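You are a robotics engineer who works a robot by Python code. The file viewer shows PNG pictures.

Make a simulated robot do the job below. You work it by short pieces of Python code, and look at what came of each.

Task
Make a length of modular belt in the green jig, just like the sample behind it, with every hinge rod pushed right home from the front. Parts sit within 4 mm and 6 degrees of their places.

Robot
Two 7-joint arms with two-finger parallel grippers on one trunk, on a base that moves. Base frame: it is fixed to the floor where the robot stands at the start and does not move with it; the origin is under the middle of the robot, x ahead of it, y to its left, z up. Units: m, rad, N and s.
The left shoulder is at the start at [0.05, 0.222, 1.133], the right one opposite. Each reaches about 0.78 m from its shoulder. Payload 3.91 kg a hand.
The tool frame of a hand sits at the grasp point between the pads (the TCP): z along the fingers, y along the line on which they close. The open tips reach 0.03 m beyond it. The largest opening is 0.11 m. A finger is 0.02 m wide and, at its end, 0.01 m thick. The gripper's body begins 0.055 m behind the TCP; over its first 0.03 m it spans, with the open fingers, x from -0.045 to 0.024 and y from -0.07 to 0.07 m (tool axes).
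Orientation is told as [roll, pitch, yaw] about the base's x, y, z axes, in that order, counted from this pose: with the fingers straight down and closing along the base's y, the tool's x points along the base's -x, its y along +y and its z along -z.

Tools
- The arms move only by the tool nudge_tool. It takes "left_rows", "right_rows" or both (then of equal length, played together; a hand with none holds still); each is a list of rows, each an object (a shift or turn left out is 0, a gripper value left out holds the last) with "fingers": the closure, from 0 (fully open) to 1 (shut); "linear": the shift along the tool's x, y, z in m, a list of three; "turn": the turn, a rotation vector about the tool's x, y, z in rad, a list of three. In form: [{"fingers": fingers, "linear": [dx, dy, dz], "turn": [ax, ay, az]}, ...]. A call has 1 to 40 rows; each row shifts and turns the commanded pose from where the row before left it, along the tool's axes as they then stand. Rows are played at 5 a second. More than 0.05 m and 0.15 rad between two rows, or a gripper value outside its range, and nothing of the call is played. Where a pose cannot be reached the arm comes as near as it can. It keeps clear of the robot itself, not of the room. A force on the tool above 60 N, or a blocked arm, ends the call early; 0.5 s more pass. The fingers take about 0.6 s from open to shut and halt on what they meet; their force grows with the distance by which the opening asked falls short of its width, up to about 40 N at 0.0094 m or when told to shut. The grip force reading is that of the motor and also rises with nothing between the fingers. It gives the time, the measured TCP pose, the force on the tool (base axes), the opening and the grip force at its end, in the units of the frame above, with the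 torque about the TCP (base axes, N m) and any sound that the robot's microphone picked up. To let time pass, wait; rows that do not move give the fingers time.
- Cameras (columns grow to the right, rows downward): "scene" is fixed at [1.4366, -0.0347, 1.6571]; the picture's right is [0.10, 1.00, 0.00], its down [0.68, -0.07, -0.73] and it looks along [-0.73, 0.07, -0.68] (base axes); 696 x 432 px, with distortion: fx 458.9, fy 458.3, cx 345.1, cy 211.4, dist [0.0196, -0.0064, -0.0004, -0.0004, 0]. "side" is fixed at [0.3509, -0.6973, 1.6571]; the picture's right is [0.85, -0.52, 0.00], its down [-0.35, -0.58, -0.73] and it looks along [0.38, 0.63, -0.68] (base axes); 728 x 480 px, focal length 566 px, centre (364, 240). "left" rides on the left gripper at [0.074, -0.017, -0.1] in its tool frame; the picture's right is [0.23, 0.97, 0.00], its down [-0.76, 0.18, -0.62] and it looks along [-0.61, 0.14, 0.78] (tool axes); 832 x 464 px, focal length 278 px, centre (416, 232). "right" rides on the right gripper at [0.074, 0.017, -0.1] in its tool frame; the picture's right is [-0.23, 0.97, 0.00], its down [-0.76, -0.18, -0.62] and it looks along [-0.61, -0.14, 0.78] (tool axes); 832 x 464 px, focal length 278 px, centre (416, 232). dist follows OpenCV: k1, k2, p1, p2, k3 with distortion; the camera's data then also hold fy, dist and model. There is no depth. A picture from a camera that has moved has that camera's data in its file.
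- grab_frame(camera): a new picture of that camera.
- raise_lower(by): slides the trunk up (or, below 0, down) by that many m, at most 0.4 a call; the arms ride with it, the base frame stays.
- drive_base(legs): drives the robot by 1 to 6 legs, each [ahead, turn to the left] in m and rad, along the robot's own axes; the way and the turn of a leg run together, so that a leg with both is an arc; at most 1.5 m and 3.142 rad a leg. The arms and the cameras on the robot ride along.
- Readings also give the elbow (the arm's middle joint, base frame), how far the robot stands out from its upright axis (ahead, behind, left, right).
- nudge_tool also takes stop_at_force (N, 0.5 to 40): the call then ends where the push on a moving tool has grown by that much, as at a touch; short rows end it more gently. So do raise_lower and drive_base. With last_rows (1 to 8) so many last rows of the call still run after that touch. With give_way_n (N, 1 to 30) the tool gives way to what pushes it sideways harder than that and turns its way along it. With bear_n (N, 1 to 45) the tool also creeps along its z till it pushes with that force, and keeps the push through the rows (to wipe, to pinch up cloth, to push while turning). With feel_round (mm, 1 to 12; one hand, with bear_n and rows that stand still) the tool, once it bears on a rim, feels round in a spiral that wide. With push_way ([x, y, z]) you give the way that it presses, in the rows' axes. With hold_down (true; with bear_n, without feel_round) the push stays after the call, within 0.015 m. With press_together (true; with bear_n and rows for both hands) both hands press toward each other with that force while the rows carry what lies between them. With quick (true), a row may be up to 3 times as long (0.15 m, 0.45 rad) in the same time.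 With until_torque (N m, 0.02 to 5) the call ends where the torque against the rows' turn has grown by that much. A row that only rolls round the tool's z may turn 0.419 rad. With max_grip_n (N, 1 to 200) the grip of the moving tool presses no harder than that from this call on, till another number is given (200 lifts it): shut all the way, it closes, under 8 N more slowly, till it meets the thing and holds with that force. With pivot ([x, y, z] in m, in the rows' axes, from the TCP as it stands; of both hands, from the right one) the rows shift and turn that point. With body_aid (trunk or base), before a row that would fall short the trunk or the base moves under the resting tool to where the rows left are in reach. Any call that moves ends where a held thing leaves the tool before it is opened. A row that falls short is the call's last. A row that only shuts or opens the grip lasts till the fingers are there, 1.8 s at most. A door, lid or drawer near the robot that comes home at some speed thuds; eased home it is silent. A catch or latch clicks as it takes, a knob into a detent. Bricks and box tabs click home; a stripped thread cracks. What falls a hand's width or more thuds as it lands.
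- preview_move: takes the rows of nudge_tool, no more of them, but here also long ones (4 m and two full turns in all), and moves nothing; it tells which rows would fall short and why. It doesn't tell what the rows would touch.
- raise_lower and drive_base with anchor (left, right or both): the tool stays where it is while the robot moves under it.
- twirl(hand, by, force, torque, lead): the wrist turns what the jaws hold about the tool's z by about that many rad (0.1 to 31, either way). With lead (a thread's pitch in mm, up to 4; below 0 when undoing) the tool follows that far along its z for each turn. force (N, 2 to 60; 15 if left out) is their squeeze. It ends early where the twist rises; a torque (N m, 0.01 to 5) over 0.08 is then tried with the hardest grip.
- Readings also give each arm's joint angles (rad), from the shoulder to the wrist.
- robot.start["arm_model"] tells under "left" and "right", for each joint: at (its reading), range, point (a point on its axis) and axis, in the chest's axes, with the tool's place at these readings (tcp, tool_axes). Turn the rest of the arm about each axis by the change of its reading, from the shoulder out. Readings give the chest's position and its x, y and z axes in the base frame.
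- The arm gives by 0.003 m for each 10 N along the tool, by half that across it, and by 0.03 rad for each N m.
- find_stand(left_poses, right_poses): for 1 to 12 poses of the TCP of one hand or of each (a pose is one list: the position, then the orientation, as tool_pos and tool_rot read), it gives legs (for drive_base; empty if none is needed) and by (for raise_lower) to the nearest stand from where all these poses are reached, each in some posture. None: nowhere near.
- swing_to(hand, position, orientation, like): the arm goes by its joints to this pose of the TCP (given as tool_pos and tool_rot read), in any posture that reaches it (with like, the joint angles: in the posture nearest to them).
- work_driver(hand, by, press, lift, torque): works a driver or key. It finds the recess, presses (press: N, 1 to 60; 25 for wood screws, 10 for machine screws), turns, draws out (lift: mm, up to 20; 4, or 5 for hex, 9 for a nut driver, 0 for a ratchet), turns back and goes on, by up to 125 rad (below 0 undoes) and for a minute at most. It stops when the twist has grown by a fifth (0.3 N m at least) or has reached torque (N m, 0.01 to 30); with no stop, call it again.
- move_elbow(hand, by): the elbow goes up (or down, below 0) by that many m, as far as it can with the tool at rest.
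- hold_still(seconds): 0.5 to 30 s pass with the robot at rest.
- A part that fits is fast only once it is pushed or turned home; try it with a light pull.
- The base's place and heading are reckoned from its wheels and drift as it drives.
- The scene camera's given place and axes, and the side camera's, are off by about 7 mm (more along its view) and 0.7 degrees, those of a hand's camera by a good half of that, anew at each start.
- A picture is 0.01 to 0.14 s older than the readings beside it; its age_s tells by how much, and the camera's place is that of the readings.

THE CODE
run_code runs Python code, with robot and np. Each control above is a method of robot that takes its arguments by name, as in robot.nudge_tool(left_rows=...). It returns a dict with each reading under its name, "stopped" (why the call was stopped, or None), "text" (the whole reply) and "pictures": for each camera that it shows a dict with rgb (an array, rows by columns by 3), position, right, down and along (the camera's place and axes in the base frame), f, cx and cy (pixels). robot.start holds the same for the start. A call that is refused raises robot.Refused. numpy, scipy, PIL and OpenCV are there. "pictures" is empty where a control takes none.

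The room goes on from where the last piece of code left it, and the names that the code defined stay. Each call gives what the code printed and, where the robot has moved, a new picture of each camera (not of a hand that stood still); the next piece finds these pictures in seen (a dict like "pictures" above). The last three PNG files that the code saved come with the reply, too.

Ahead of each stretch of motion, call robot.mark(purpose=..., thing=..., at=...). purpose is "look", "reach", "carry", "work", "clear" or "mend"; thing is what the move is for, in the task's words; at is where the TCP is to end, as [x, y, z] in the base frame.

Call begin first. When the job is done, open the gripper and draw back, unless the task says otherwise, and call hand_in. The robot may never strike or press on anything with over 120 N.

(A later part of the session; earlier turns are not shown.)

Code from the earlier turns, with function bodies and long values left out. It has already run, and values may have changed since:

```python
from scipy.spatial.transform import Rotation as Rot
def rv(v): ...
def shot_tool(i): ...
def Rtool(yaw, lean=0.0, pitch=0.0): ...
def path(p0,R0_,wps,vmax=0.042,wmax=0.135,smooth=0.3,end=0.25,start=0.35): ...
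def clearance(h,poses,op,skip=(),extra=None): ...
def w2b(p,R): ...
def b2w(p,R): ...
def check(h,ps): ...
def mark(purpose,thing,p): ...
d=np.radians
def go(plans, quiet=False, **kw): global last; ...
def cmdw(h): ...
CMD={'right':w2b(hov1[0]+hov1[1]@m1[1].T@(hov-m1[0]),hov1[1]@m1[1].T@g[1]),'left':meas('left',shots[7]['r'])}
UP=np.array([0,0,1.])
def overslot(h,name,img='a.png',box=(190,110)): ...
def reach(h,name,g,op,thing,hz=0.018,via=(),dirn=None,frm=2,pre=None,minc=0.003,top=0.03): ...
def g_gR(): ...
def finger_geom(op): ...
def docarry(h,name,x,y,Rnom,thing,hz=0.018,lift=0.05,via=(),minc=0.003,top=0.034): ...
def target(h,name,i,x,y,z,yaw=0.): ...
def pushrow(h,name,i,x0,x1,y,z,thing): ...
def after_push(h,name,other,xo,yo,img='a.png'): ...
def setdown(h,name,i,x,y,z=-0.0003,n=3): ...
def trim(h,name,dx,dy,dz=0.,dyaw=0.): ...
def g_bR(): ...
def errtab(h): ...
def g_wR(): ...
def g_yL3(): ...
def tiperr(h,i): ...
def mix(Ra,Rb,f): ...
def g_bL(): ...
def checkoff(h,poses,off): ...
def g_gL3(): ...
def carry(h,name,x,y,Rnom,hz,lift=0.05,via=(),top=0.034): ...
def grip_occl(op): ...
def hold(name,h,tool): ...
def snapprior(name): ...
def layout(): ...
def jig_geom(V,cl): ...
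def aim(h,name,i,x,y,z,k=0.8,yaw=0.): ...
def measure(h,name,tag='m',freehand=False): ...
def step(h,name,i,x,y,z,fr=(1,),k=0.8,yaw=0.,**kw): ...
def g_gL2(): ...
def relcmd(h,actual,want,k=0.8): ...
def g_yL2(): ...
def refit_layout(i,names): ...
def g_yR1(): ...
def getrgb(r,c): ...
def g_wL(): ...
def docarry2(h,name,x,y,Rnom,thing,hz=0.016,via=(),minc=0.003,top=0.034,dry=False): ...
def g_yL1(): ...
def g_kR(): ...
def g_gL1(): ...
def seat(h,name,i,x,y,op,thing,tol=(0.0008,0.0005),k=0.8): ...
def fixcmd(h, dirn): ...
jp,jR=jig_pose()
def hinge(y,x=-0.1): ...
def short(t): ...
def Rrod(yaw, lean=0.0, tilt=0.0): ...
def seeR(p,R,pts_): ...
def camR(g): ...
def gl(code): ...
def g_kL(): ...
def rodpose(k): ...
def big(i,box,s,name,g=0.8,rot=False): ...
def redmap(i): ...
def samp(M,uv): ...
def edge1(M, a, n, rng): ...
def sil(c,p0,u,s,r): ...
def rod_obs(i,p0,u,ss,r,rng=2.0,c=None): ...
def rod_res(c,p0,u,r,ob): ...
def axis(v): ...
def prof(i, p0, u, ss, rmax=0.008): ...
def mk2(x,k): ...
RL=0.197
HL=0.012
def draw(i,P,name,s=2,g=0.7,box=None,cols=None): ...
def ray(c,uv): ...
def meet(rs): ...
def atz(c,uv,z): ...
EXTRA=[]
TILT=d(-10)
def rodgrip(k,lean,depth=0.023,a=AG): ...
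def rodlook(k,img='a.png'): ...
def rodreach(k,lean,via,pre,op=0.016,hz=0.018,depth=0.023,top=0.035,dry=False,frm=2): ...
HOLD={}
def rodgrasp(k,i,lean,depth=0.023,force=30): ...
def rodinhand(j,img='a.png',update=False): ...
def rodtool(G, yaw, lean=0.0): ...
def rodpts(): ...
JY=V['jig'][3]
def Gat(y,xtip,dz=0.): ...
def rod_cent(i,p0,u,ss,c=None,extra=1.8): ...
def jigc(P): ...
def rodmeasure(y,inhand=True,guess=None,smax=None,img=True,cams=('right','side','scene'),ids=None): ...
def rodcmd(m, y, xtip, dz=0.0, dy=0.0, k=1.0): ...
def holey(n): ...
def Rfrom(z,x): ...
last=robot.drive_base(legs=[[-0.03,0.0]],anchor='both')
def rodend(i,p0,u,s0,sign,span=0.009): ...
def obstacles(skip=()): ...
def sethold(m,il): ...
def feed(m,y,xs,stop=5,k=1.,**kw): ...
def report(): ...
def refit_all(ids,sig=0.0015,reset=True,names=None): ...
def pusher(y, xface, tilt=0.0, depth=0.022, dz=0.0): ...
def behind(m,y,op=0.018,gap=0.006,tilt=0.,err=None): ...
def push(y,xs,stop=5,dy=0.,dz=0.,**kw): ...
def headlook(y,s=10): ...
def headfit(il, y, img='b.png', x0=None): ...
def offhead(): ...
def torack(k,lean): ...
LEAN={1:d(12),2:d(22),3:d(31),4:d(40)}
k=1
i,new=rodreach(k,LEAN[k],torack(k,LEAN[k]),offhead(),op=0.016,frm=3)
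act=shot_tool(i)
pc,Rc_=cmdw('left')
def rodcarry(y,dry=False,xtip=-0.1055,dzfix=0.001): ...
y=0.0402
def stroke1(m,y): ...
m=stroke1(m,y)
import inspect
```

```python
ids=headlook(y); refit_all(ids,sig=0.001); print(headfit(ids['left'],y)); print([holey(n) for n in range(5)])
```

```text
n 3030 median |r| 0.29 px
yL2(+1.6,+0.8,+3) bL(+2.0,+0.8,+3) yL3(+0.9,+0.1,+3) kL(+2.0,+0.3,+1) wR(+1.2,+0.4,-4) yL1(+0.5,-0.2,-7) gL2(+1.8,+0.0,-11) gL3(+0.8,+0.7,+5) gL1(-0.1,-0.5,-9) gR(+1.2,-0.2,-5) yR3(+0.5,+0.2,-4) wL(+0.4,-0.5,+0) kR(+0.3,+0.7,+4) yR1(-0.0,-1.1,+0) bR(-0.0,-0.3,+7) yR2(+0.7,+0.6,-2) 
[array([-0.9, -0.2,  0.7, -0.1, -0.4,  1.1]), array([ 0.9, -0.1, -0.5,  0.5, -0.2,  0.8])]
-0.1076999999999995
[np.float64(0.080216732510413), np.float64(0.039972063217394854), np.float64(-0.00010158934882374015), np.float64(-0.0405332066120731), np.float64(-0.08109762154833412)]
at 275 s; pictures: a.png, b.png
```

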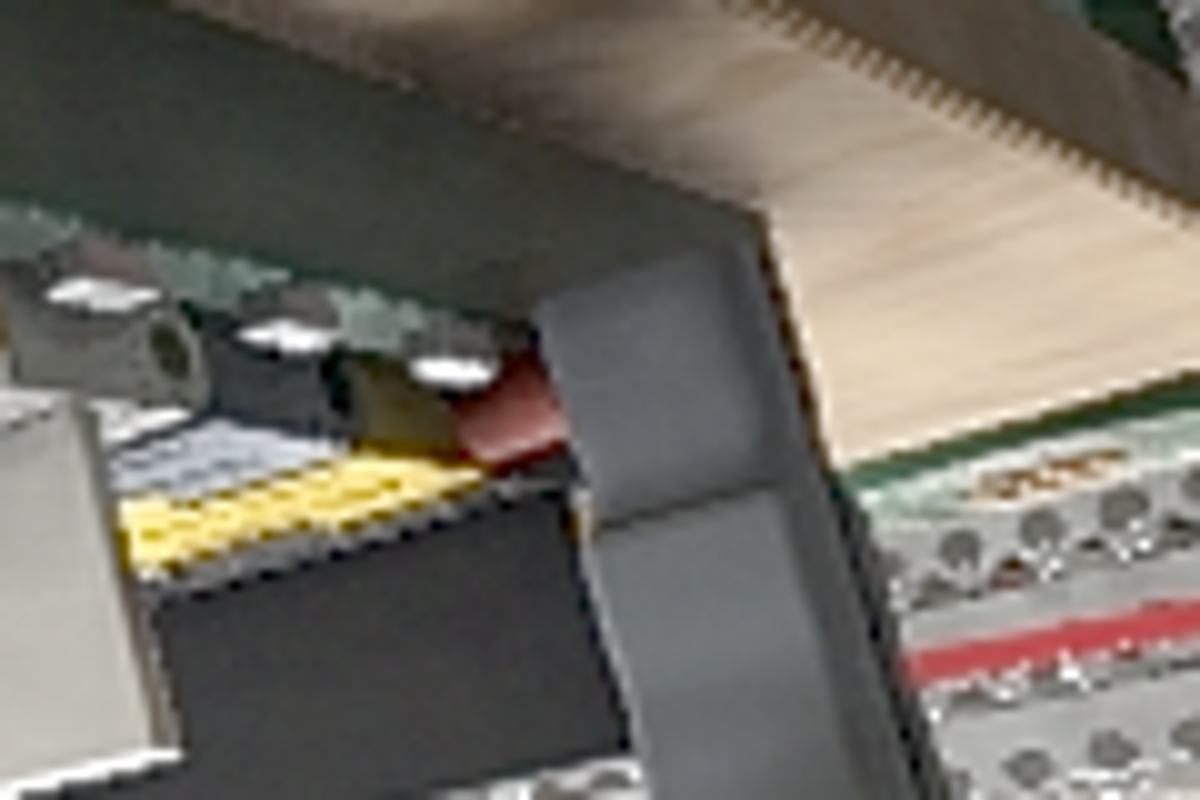

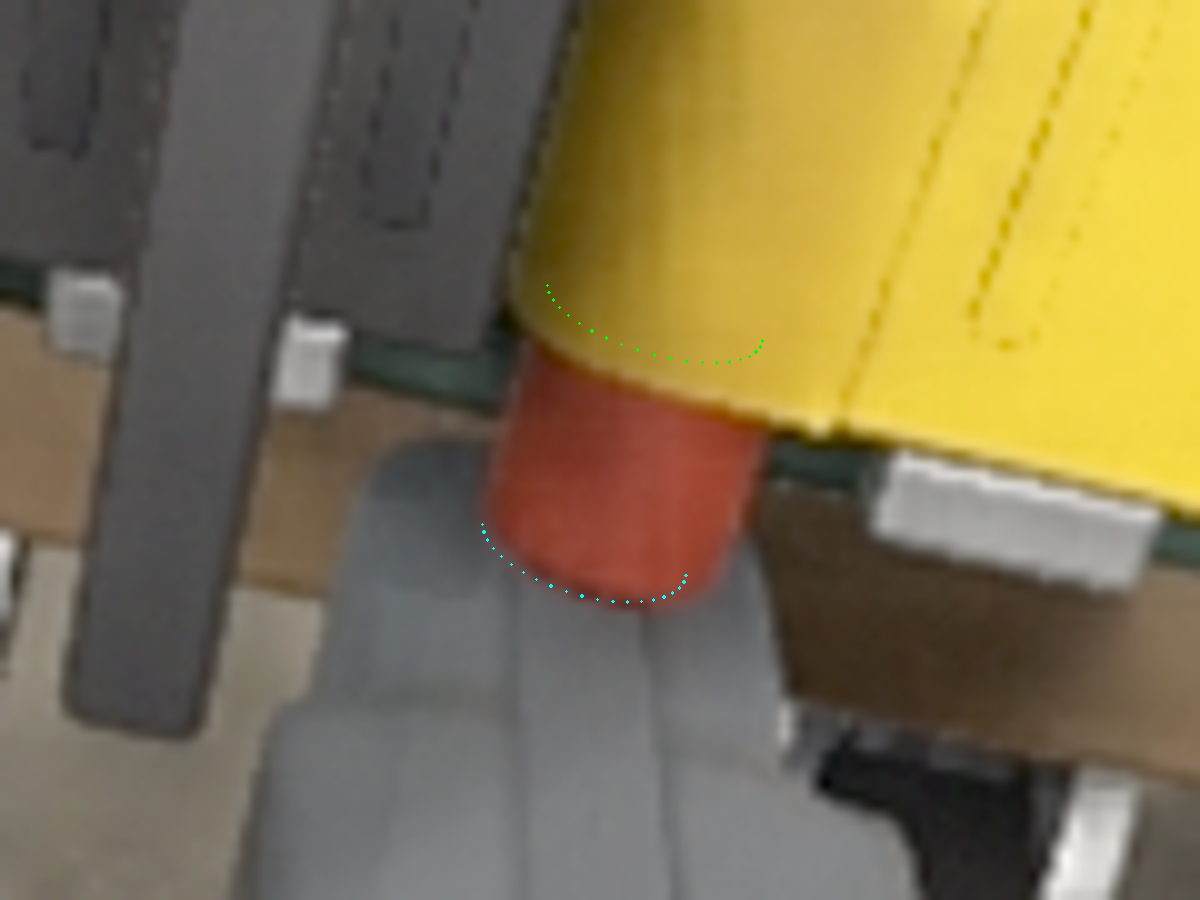

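```python
EXTRA.append(('head1',jp,jR,(-0.110,y-0.005,0.0017),(-0.097,y+0.005,0.0117)))
k=2; i,new=rodreach(k,LEAN[k],torack(k,LEAN[k]),offhead(),op=0.016,frm=3)
print(i,new)
```

```text
18 [('fingers', 0.0082, 'r2', 14), ('body', 0.0303, 'kR', 14)] [('fingers', 0.0041, 'r3', 0), ('body', 0.0285, 'kR', 0)] every row is in reach
left t 278.8 rows 18 at [ 0.7857 -0.0113  0.9093] err mm [-0.1 -1.1 -0.5] mrad [1. 4. 0.] F [-0.2, -0.7, -0.4] open 0.016 grip 0.1 q [ 1.31 -0.01 -1.55  0.71  1.23 -1.   -0.78] cz 1.2146
shot 187 corr [ 0.  -0.5  0.2  0.2 -0.  -0.5] n 155
 rod 2 n 42 dx mm 0.04 dyaw 0.7
 rod 3 n 28 dx mm -0.07 dyaw -0.4
 rod 4 n 37 dx mm -0.22 dyaw -0.2
187 [ 0.8025 -0.0941  0.8724  1.5897  0.    ]
at 279 s; pictures: scene, left, side, a.png
```

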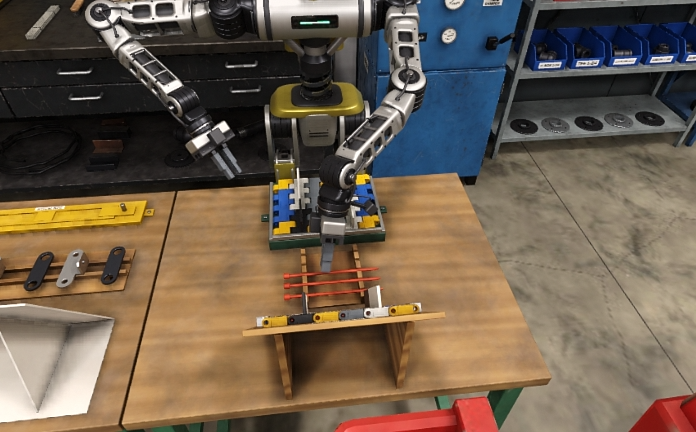

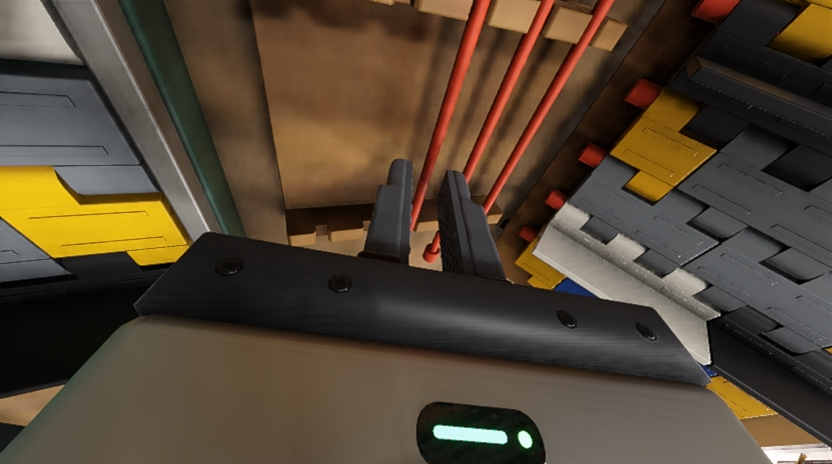

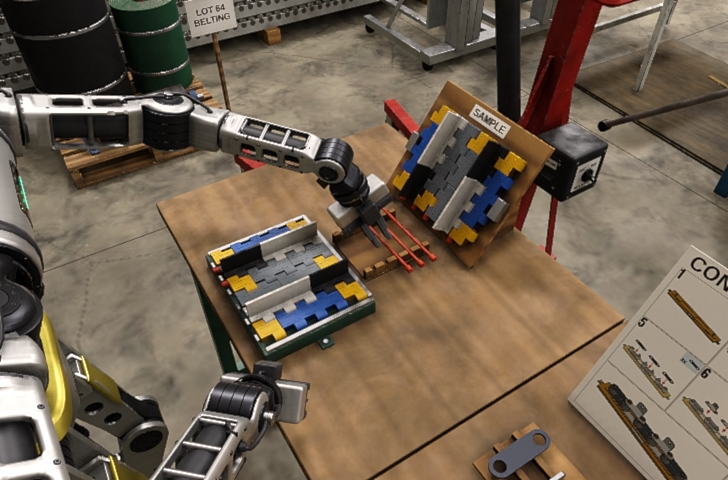

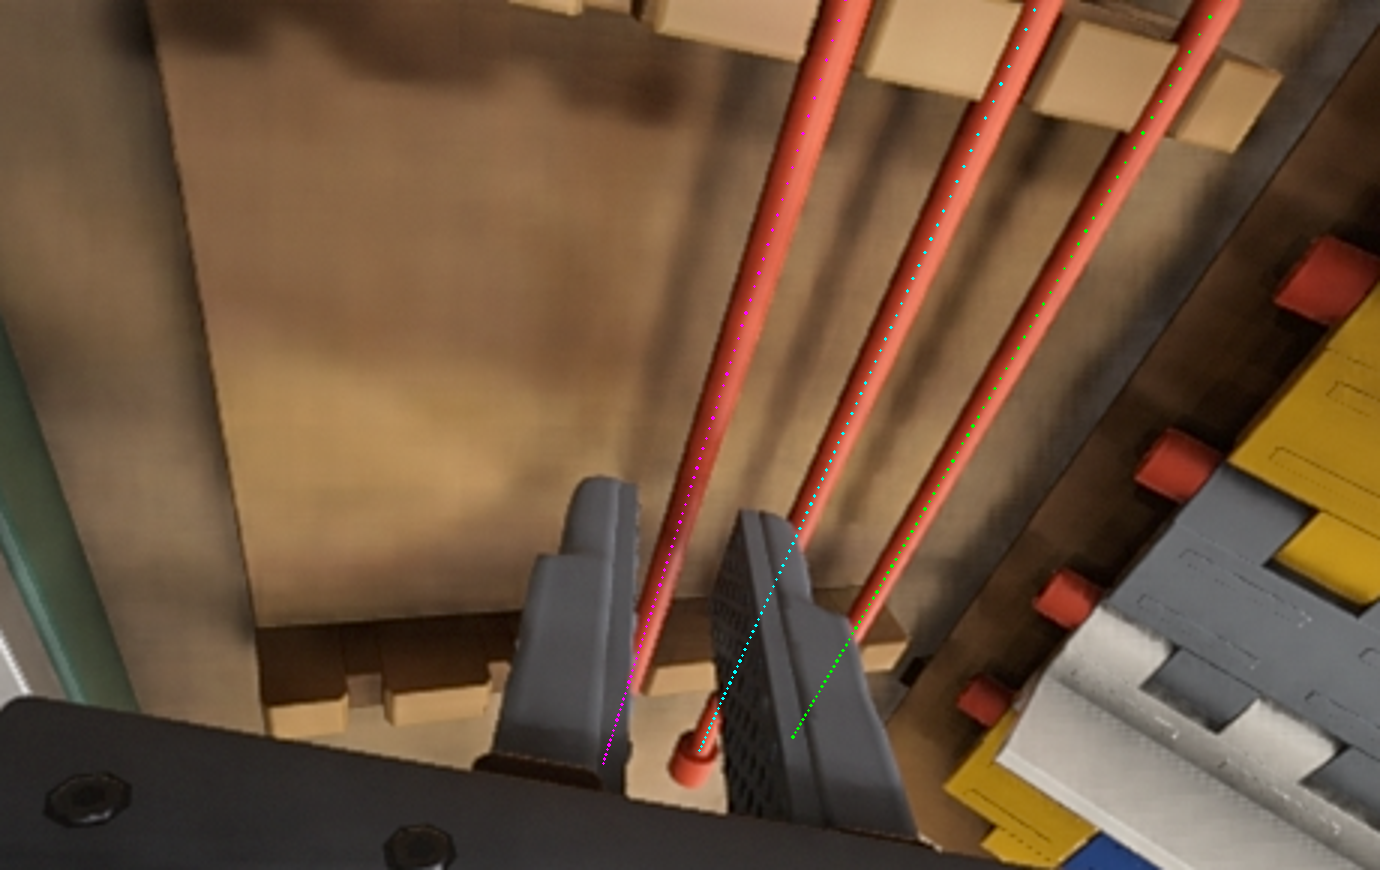

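```python
j=rodgrasp(k,i,LEAN[k]); print(j,HOLD)
```

```text
go 17.5 side [1.  0.4 0.3]
left t 280.6 rows 5 at [ 0.7938 -0.0136  0.8934] err mm [ 0.5 -0.8 -0.8] mrad [1. 4. 0.] F [0.5, -0.1, 0.3] open 0.0043 grip 40.4 q [ 1.28 -0.09 -1.53  0.55  1.25 -0.96 -0.88] cz 1.2146
actual-want (tool axes) [0.9 0.1 0.2] [2. 2. 0.]
rod crosses the fingers at [ 0.   -0.02 22.66] s 77.9 dir [ 0.9851 -0.0007 -0.172 ]
in hand: side -0.05 mm, yaw 4.3 mrad, at tip 0.46 n 13 width 0.04
188 {'p': array([-0.0768,  0.    ,  0.0361]), 'u': array([ 0.9851,  0.    , -0.172 ]), 'k': 2, 's': np.float64(0.07791421336394776), 'e': array([ 0.    , -0.0002,  0.0002])}
at 281 s; pictures: scene, left, side, a.png
```

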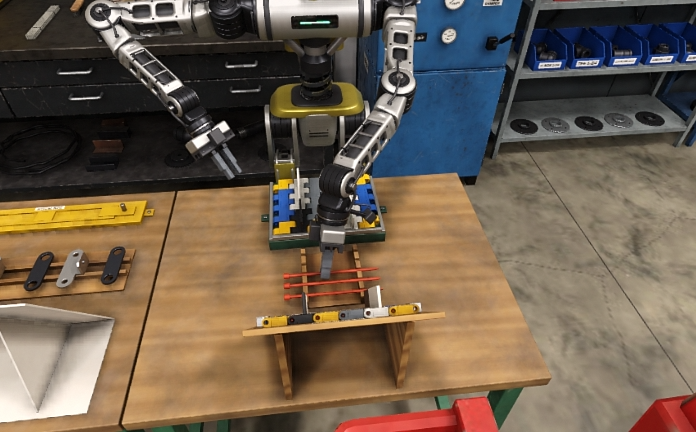

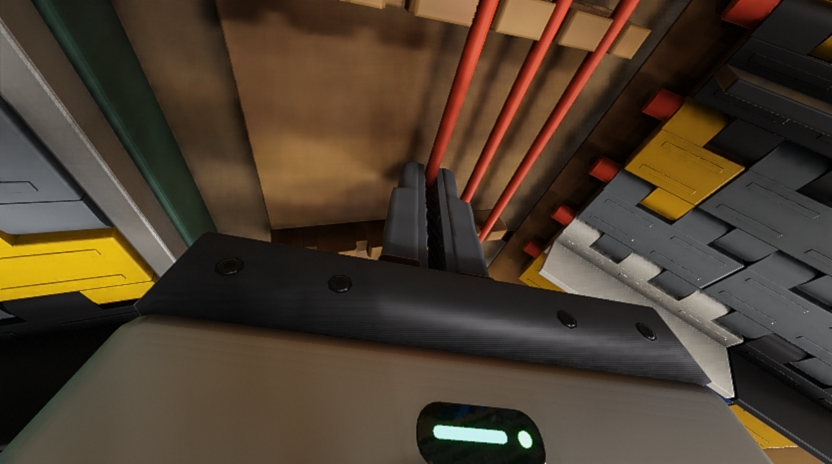

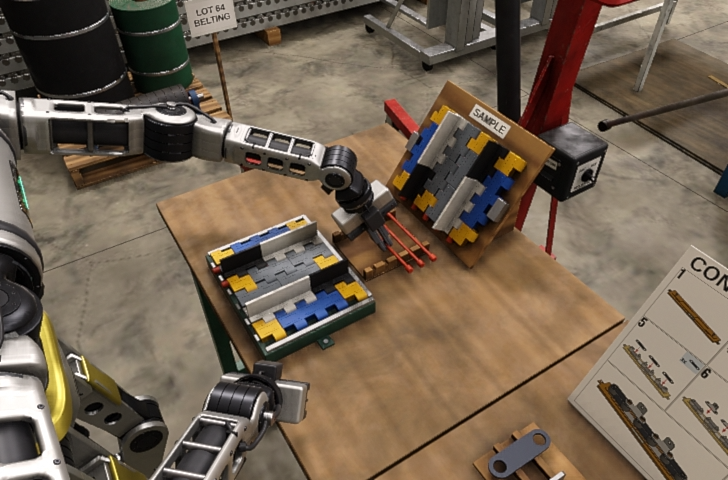

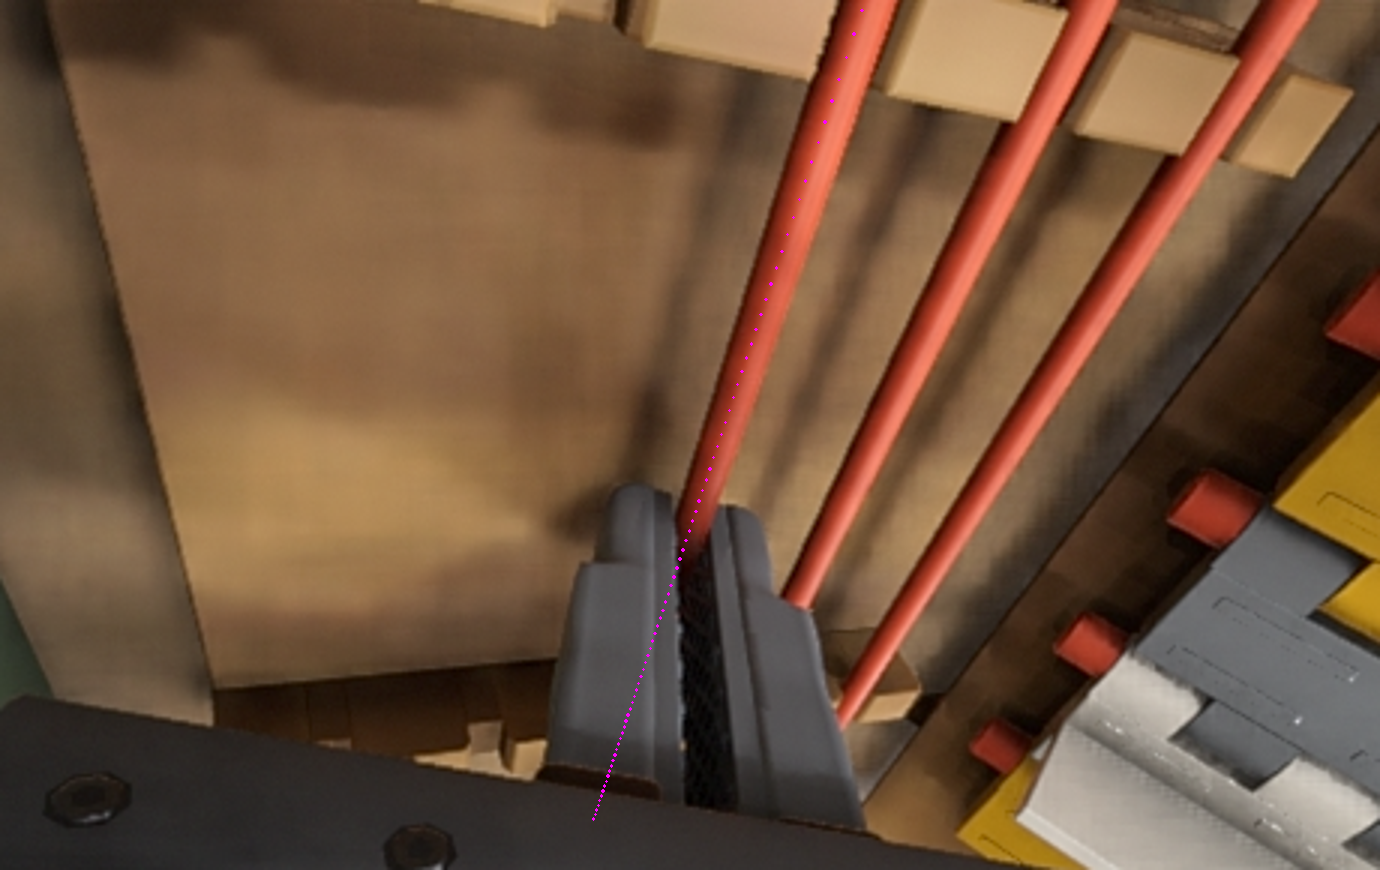

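```python
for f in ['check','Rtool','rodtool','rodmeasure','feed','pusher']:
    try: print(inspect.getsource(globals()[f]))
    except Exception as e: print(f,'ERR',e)
print(jp, RL, HL, hinge(0,-0.108-RL-HL))
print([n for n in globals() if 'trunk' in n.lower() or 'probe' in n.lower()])
```

```text
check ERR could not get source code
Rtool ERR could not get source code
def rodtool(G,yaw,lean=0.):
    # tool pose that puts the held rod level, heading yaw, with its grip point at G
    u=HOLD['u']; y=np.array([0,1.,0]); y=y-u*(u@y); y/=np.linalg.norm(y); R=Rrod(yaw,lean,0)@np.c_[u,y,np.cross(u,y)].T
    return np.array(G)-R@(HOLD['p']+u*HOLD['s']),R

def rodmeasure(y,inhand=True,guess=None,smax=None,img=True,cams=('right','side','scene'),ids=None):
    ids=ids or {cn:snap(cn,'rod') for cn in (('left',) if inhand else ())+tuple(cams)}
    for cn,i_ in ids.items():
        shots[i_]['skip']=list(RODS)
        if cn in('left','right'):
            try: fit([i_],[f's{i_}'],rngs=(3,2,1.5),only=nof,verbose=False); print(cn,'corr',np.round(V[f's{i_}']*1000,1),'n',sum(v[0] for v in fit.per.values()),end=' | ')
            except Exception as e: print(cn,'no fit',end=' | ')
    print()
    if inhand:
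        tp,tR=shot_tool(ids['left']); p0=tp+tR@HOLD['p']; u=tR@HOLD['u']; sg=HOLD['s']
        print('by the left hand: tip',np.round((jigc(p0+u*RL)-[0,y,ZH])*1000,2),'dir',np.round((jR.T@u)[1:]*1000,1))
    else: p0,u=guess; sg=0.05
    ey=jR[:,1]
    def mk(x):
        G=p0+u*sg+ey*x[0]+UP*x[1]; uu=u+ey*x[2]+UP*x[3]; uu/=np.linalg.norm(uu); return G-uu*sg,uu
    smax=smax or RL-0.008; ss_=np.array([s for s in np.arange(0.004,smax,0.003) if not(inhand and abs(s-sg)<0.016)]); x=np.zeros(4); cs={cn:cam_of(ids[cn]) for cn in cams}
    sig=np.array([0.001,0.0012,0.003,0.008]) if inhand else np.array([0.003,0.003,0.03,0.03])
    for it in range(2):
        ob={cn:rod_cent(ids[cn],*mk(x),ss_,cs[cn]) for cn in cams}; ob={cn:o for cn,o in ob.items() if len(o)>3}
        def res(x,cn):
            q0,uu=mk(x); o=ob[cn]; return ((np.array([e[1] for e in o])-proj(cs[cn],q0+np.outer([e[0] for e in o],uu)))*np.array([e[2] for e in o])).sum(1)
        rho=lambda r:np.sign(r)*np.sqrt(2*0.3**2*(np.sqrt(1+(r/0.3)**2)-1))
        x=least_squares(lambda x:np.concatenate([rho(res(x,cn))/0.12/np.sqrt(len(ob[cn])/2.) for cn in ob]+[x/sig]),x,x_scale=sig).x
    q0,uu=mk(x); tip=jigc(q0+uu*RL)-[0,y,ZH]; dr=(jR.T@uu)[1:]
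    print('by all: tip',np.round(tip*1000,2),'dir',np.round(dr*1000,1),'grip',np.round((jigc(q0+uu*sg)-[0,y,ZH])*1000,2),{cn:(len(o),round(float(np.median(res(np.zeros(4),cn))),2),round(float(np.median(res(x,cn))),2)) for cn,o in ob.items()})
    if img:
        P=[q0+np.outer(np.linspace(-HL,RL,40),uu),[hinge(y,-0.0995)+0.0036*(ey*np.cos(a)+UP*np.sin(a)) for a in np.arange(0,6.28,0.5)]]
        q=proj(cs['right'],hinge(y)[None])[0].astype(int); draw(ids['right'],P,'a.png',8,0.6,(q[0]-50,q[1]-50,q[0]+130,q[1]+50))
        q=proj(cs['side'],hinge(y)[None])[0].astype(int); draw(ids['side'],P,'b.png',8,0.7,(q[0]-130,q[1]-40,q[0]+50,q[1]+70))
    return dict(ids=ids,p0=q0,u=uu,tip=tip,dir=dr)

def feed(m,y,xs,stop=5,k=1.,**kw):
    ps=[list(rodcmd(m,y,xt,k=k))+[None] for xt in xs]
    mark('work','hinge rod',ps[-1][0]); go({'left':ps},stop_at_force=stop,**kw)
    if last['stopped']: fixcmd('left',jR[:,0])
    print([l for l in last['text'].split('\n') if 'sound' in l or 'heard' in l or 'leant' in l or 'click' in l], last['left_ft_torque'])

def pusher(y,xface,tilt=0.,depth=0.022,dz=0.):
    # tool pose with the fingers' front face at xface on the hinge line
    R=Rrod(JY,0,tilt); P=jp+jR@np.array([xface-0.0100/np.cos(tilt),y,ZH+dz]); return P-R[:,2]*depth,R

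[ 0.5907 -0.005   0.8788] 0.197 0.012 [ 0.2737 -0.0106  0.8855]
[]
at 281 s; pictures: none, as the robot has not moved
```

```python
print(TILT, Rrod(JY,0,TILT)[:,2], Rrod(JY,0,d(45))[:,2])
sgn=1 if Rrod(JY,0,d(45))[0,2]<0 else -1
Rp=Rrod(JY,0,sgn*d(45))
def probe(yw,xs):
    pc,Rc_=cmdw('left')
    ps=[[pc+UP*0.08,Rc_,None],[np.array([0.55,0.0,1.0]),Rtool(d(-145)),None],[np.array([0.42,yw,0.95]),Rp,None]]
    for x_ in xs: ps.append([np.array([x_,yw,0.8855])-Rp[:,2]*0.03,Rp,None])
    return check('left',ps)
for yw in (0.072,0.032,-0.010,-0.05,-0.09):
    try: print(yw,probe(yw,np.arange(0.32,0.235,-0.005))[:400])
    except Exception as e: print(yw,'ERR',e)
```

```text
-0.17453292519943295 [-0.1736 -0.0031 -0.9848] [ 0.707   0.0126 -0.7071]
0.072 left hand would fall short: row 16, 17, 18, 19, 20, 21 (row 16: the arm would meet the robot's body; short by 0.004 m and 0.0 rad; the last pose is in reach with the trunk moved by -0.2 m; with body_aid the robot looks for a place from which the rows are in reach)
0.032 left hand would fall short: row 16, 17, 18, 19, 20, 21 (row 16: the arm would meet the robot's body; short by 0.004 m and 0.0 rad; the last pose is in reach with the trunk moved by -0.2 m; with body_aid the robot looks for a place from which the rows are in reach)
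-0.01 left hand would fall short: row 16, 17, 18, 19, 20, 21 (row 16: the arm would meet the robot's body; short by 0.004 m and 0.0 rad; the last pose is in reach with the trunk moved by -0.2 m; with body_aid the robot looks for a place from which the rows are in reach)
-0.05 left hand would fall short: row 16, 17, 18, 19, 20, 21 (row 16: the arm would meet the robot's body; short by 0.004 m and 0.0 rad; the last pose is in reach with the trunk moved by -0.2 m; with body_aid the robot looks for a place from which the rows are in reach)
-0.09 left hand would fall short: row 16, 17, 18, 19, 20, 21 (row 16: the arm would meet the robot's body; short by 0.004 m and 0.0 rad; the last pose is in reach with the trunk moved by -0.2 m; with body_aid the robot looks for a place from which the rows are in reach)
at 281 s; pictures: scene, side
```

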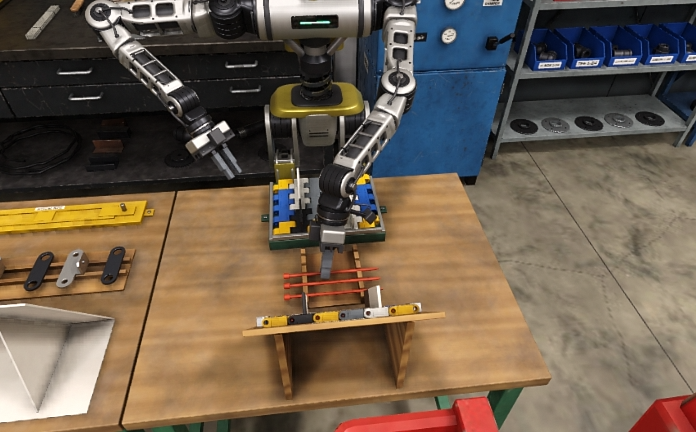

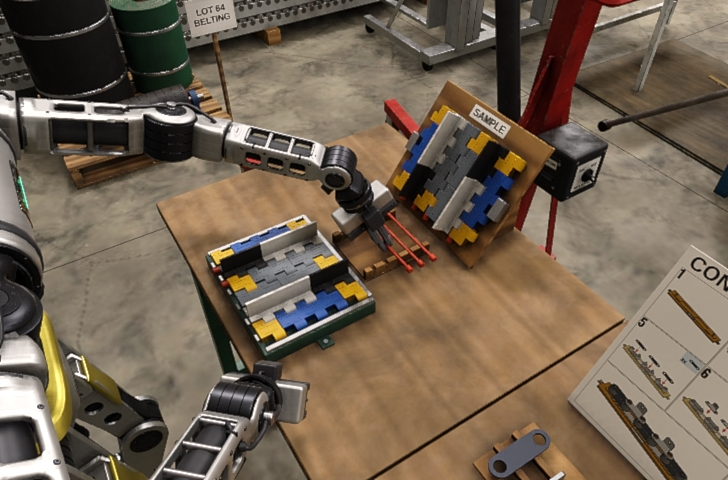

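```python
y=-0.0002; m=rodcarry(y)
```

```text
22 [('fingers', 0.0498, 'kL', 11), ('body', 0.0442, 'kL', 19), ('held', 0.0058, 'gL1', 19)] every row is in reach
left t 285.5 rows 22 at [ 0.3704 -0.0091  0.9083] err mm [ 0.3  0.1 -0.6] mrad [-0.  3.  3.] F [-0.5, 0.5, -0.1] open 0.0042 grip 40.5 q [ 1.27  0.22 -1.77  2.1   1.35 -1.44 -1.21] cz 1.216
left corr [0. 0. 0. 0. 0. 0.] n 0 | right corr [ 0.2 -0.2  0.3 -0.  -0.1  0.1] n 414 | 
by the left hand: tip [-105.71    0.8     0.73] dir [ 2.1 -3.7]
by all: tip [-105.71    0.51    0.54] dir [ 1.9 -2.3] grip [-224.79    0.29    0.81] {'right': (39, 0.51, 0.12), 'side': (50, 0.18, -0.08), 'scene': (32, 0.23, 0.12)}
at 285 s; pictures: scene, left, side, a.png, b.png
```

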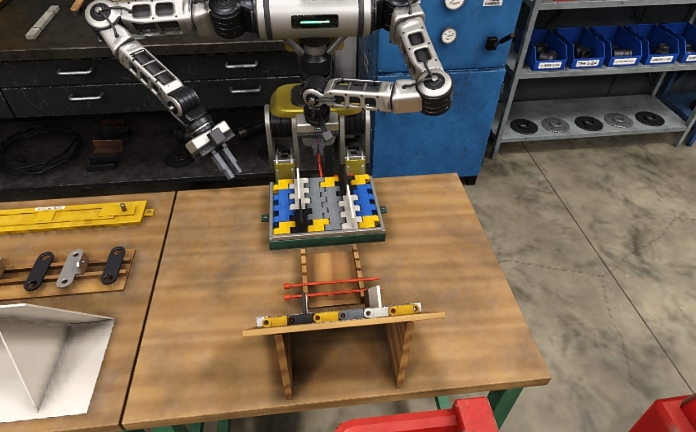

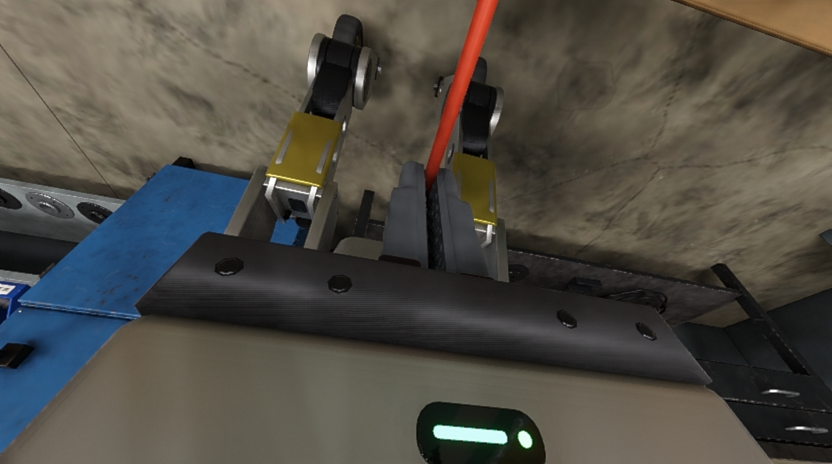

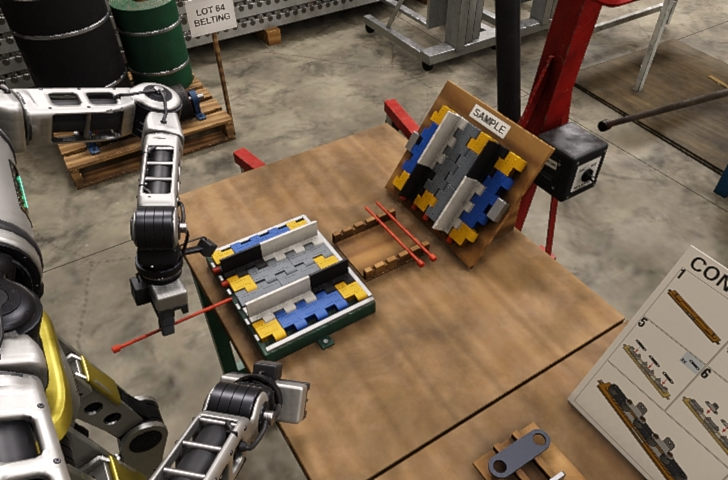

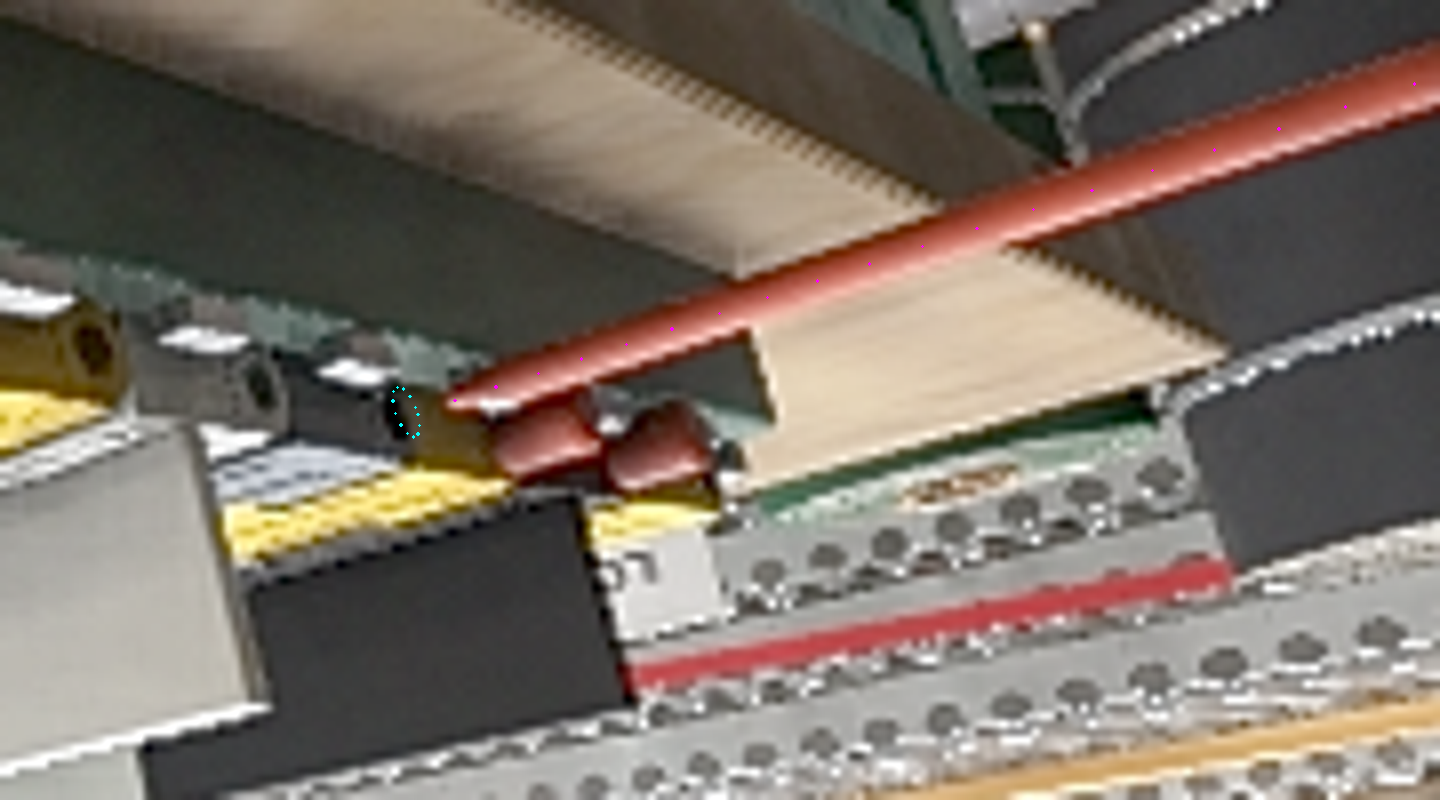

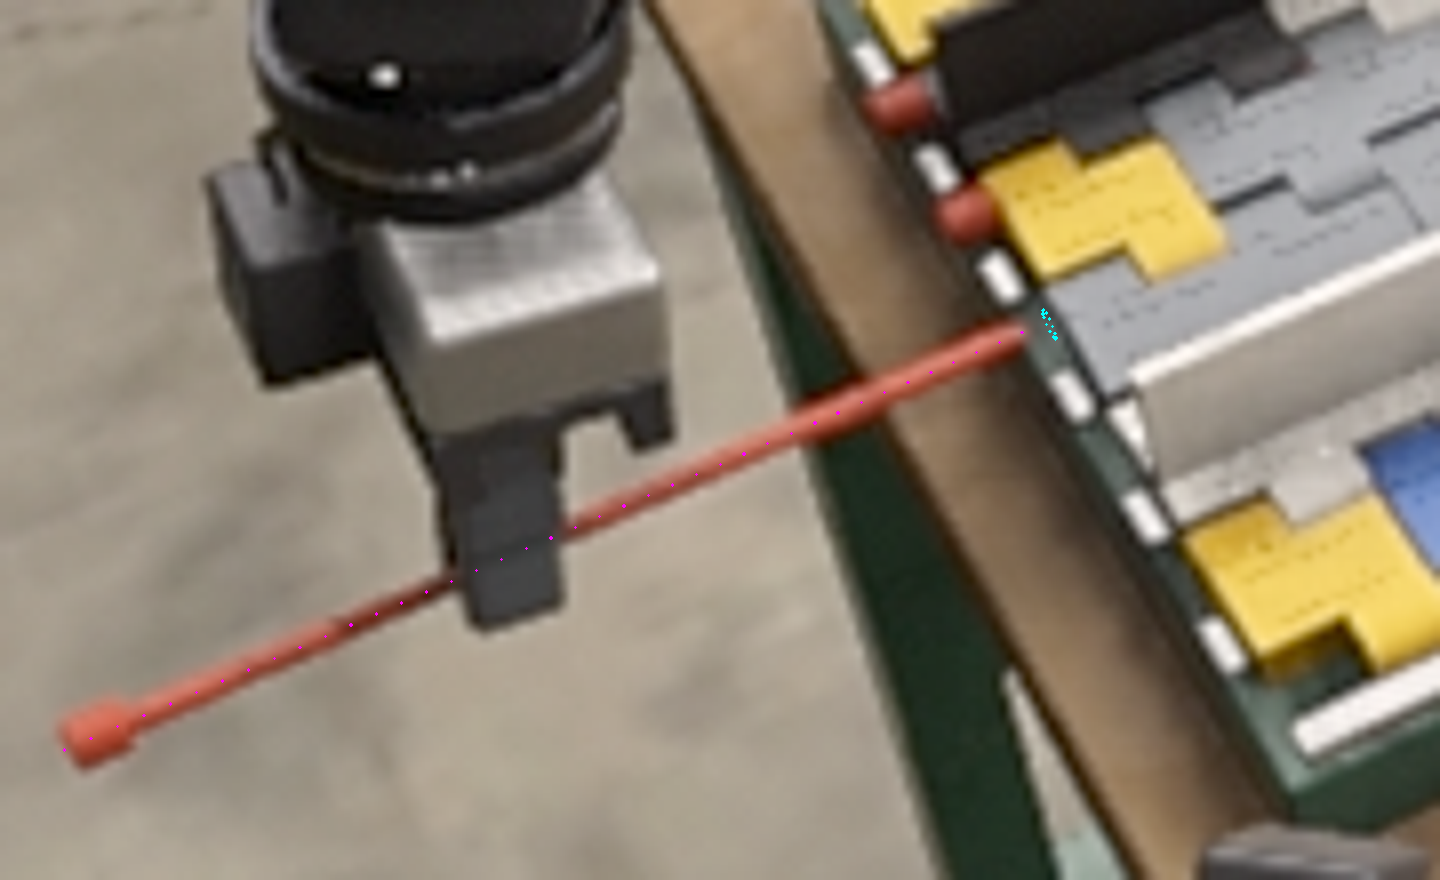

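```python
m=stroke1(m,y); print(last['stopped'])
```

```text
left t 290.2 rows 8 at [ 0.4758 -0.0071  0.9072] err mm [ 1.   0.4 -0.9] mrad [-0.  5.  5.] F [-0.2, 0.1, 0.2] open 0.0042 grip 40.2 q [ 1.33  0.26 -1.71  1.79  1.47 -1.43 -1.57] cz 1.2131
[] [0.0, 0.0, 0.03]
left corr [-0.   1.   0.2  0.   0.1  0.4] n 798 | right corr [-0.  -0.3  0.2 -0.3  0.1  0.2] n 386 | 
by the left hand: tip [-0.01  0.1  -0.7 ] dir [ 2.4 -3.8]
by all: tip [-0.01  0.44 -0.53] dir [2.4 1.6] grip [-119.09    0.16   -0.72] {'right': (19, 0.68, 0.01), 'side': (17, 0.14, -0.01)}
None
at 290 s; pictures: scene, left, side, a.png, b.png
```

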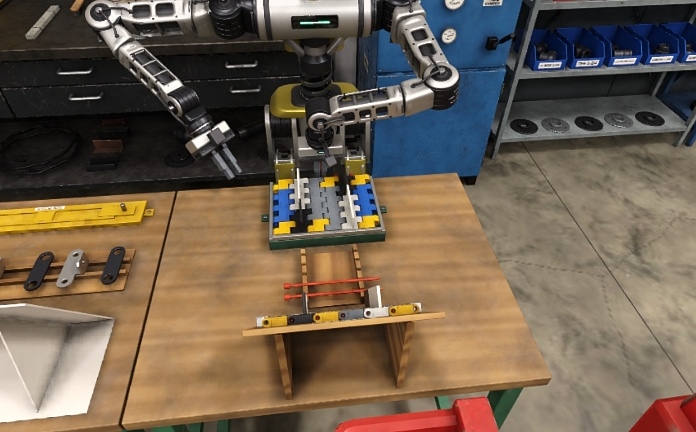

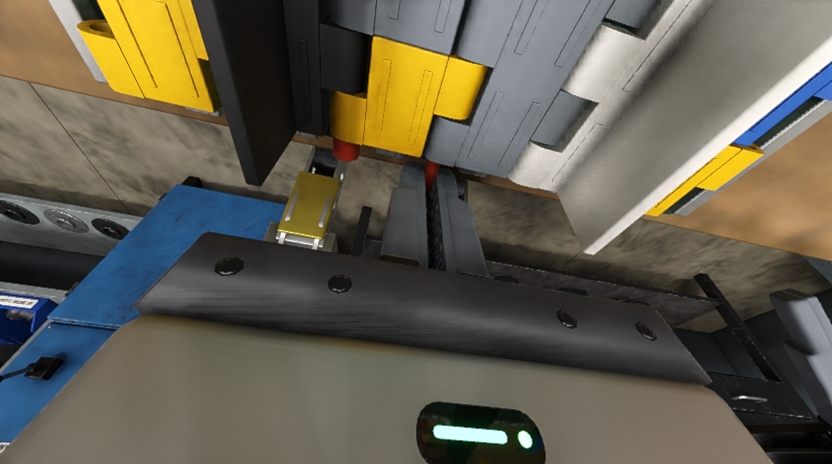

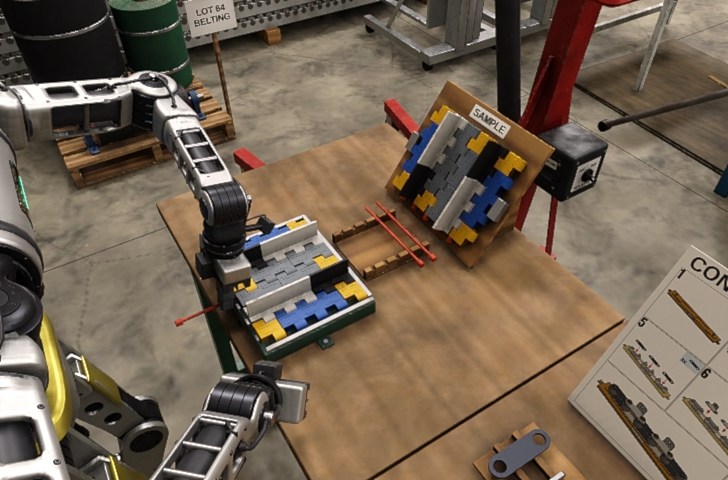

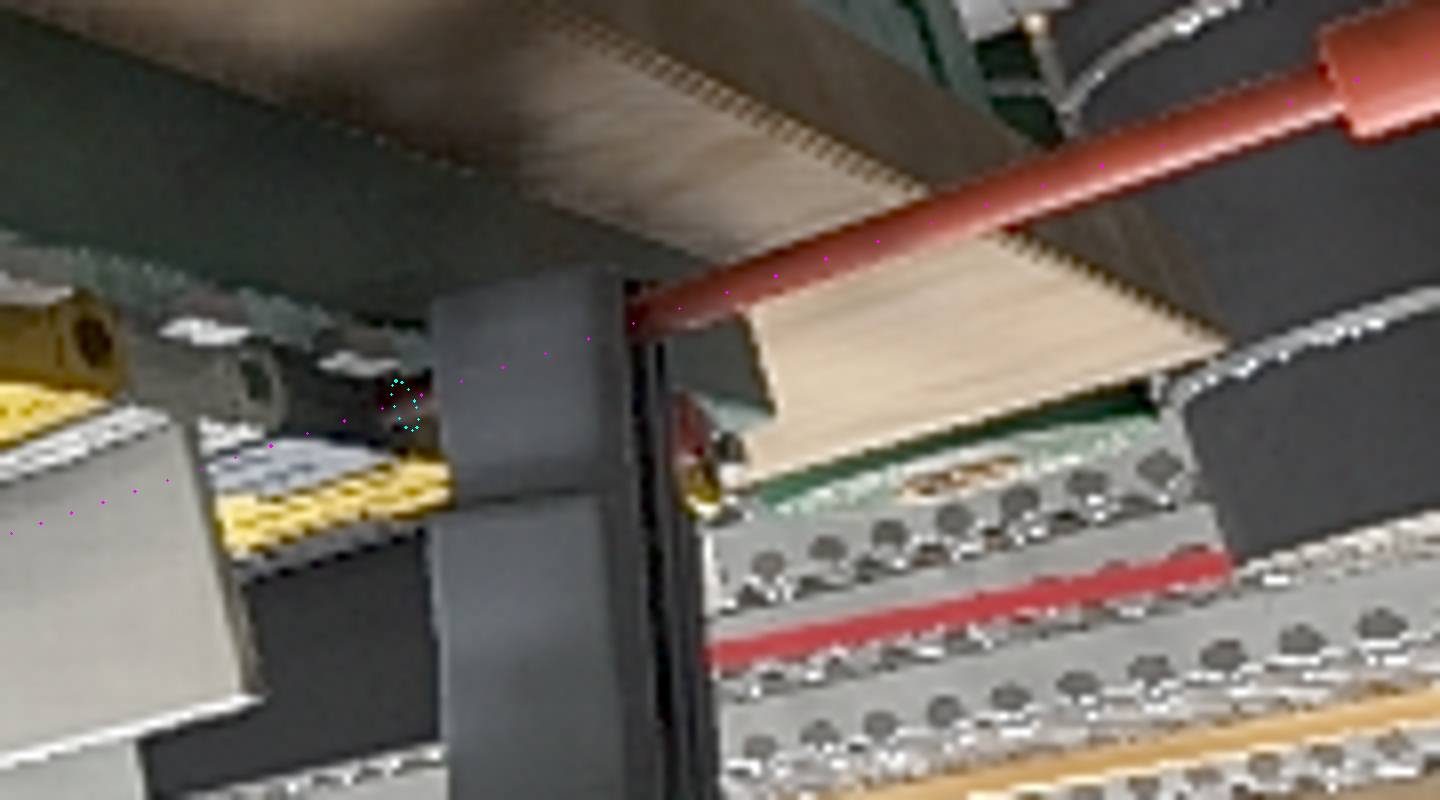

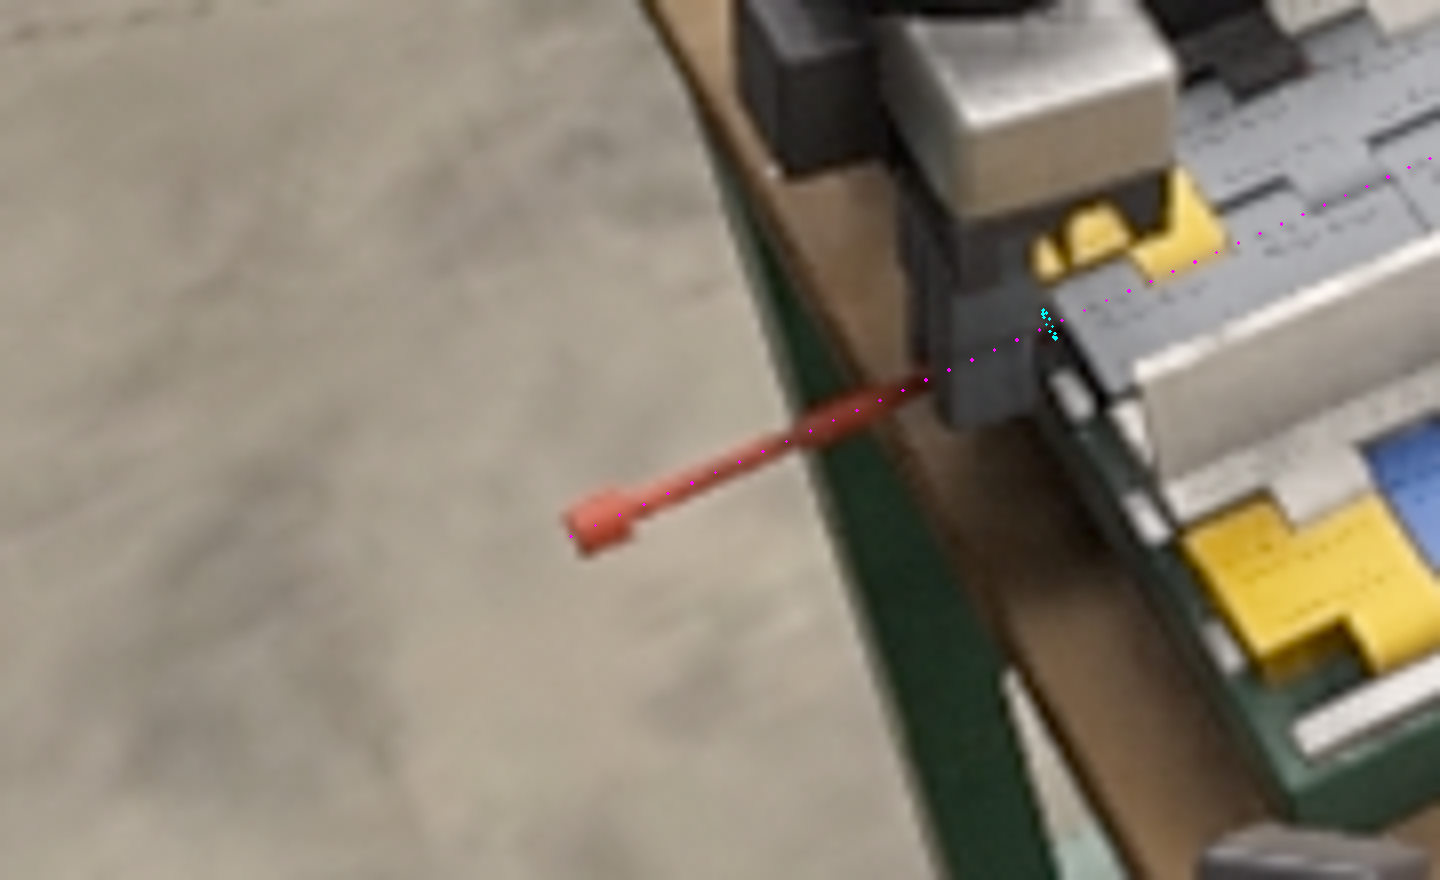

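```python
xh=behind(m,y)
push(y,(-0.205,-0.19,-0.16,-0.13,-0.117,-0.113,-0.1105,-0.1085,-0.1065,-0.1040),stop=12,dz=-0.0015)
print(last['stopped'])
ids=headlook(y); refit_all(ids,sig=0.001); print(headfit(ids['left'],y)); print([holey(n) for n in range(5)])
```

```text
head end at -209.0 err [ 0.   0.1 -0.4]
7 every row is in reach
left t 292.7 rows 7 at [ 0.3647 -0.0097  0.9083] err mm [-1.1 -0.4  0.3] mrad [2. 3. 4.] F [0.9, -0.3, 0.1] open 0.0 grip 19.7 q [ 1.3   0.16 -1.83  2.19  1.18 -1.49 -1.03] cz 1.2131
left t 298.1 rows 10 at [ 0.4728 -0.007   0.9066] err mm [-4.   0.3  0.1] mrad [-0. 14. -3.] F [-9.7, -0.1, 0.5] open 0.0 grip 19.6 q [ 1.36  0.25 -1.77  1.9   1.31 -1.4  -1.43] cz 1.2152
[] face at -107.9
None
n 2897 median |r| 0.24 px
yL2(+1.5,+1.0,+2) bL(+2.1,+0.7,+1) yL3(+0.9,+0.1,+3) kL(+2.0,+0.3,+2) wR(+1.1,+0.4,-3) yL1(+1.7,-0.4,+2) gL2(+1.6,-0.8,-8) gL3(+0.9,+0.8,+6) gL1(+1.0,-0.5,-2) gR(+1.8,-0.2,-4) yR3(+0.9,+0.2,-4) wL(+1.5,-0.5,-13) kR(+0.8,+0.6,+5) yR1(+0.0,-0.8,+2) bR(+0.2,-0.6,+4) yR2(+0.7,+0.6,-2) 
[array([ 1.1,  0.7,  1.9, -0.2, -0.4,  0.2]), array([ 0.3,  0.1,  0.5, -0.5,  0. ,  0. ])]
-0.1076999999999995
[np.float64(0.08025023743028449), np.float64(0.03950647721909828), np.float64(-0.0004069399069205941), np.float64(-0.03965805839709731), np.float64(-0.08078952370305076)]
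at 298 s; pictures: scene, left, side, a.png, b.png
```

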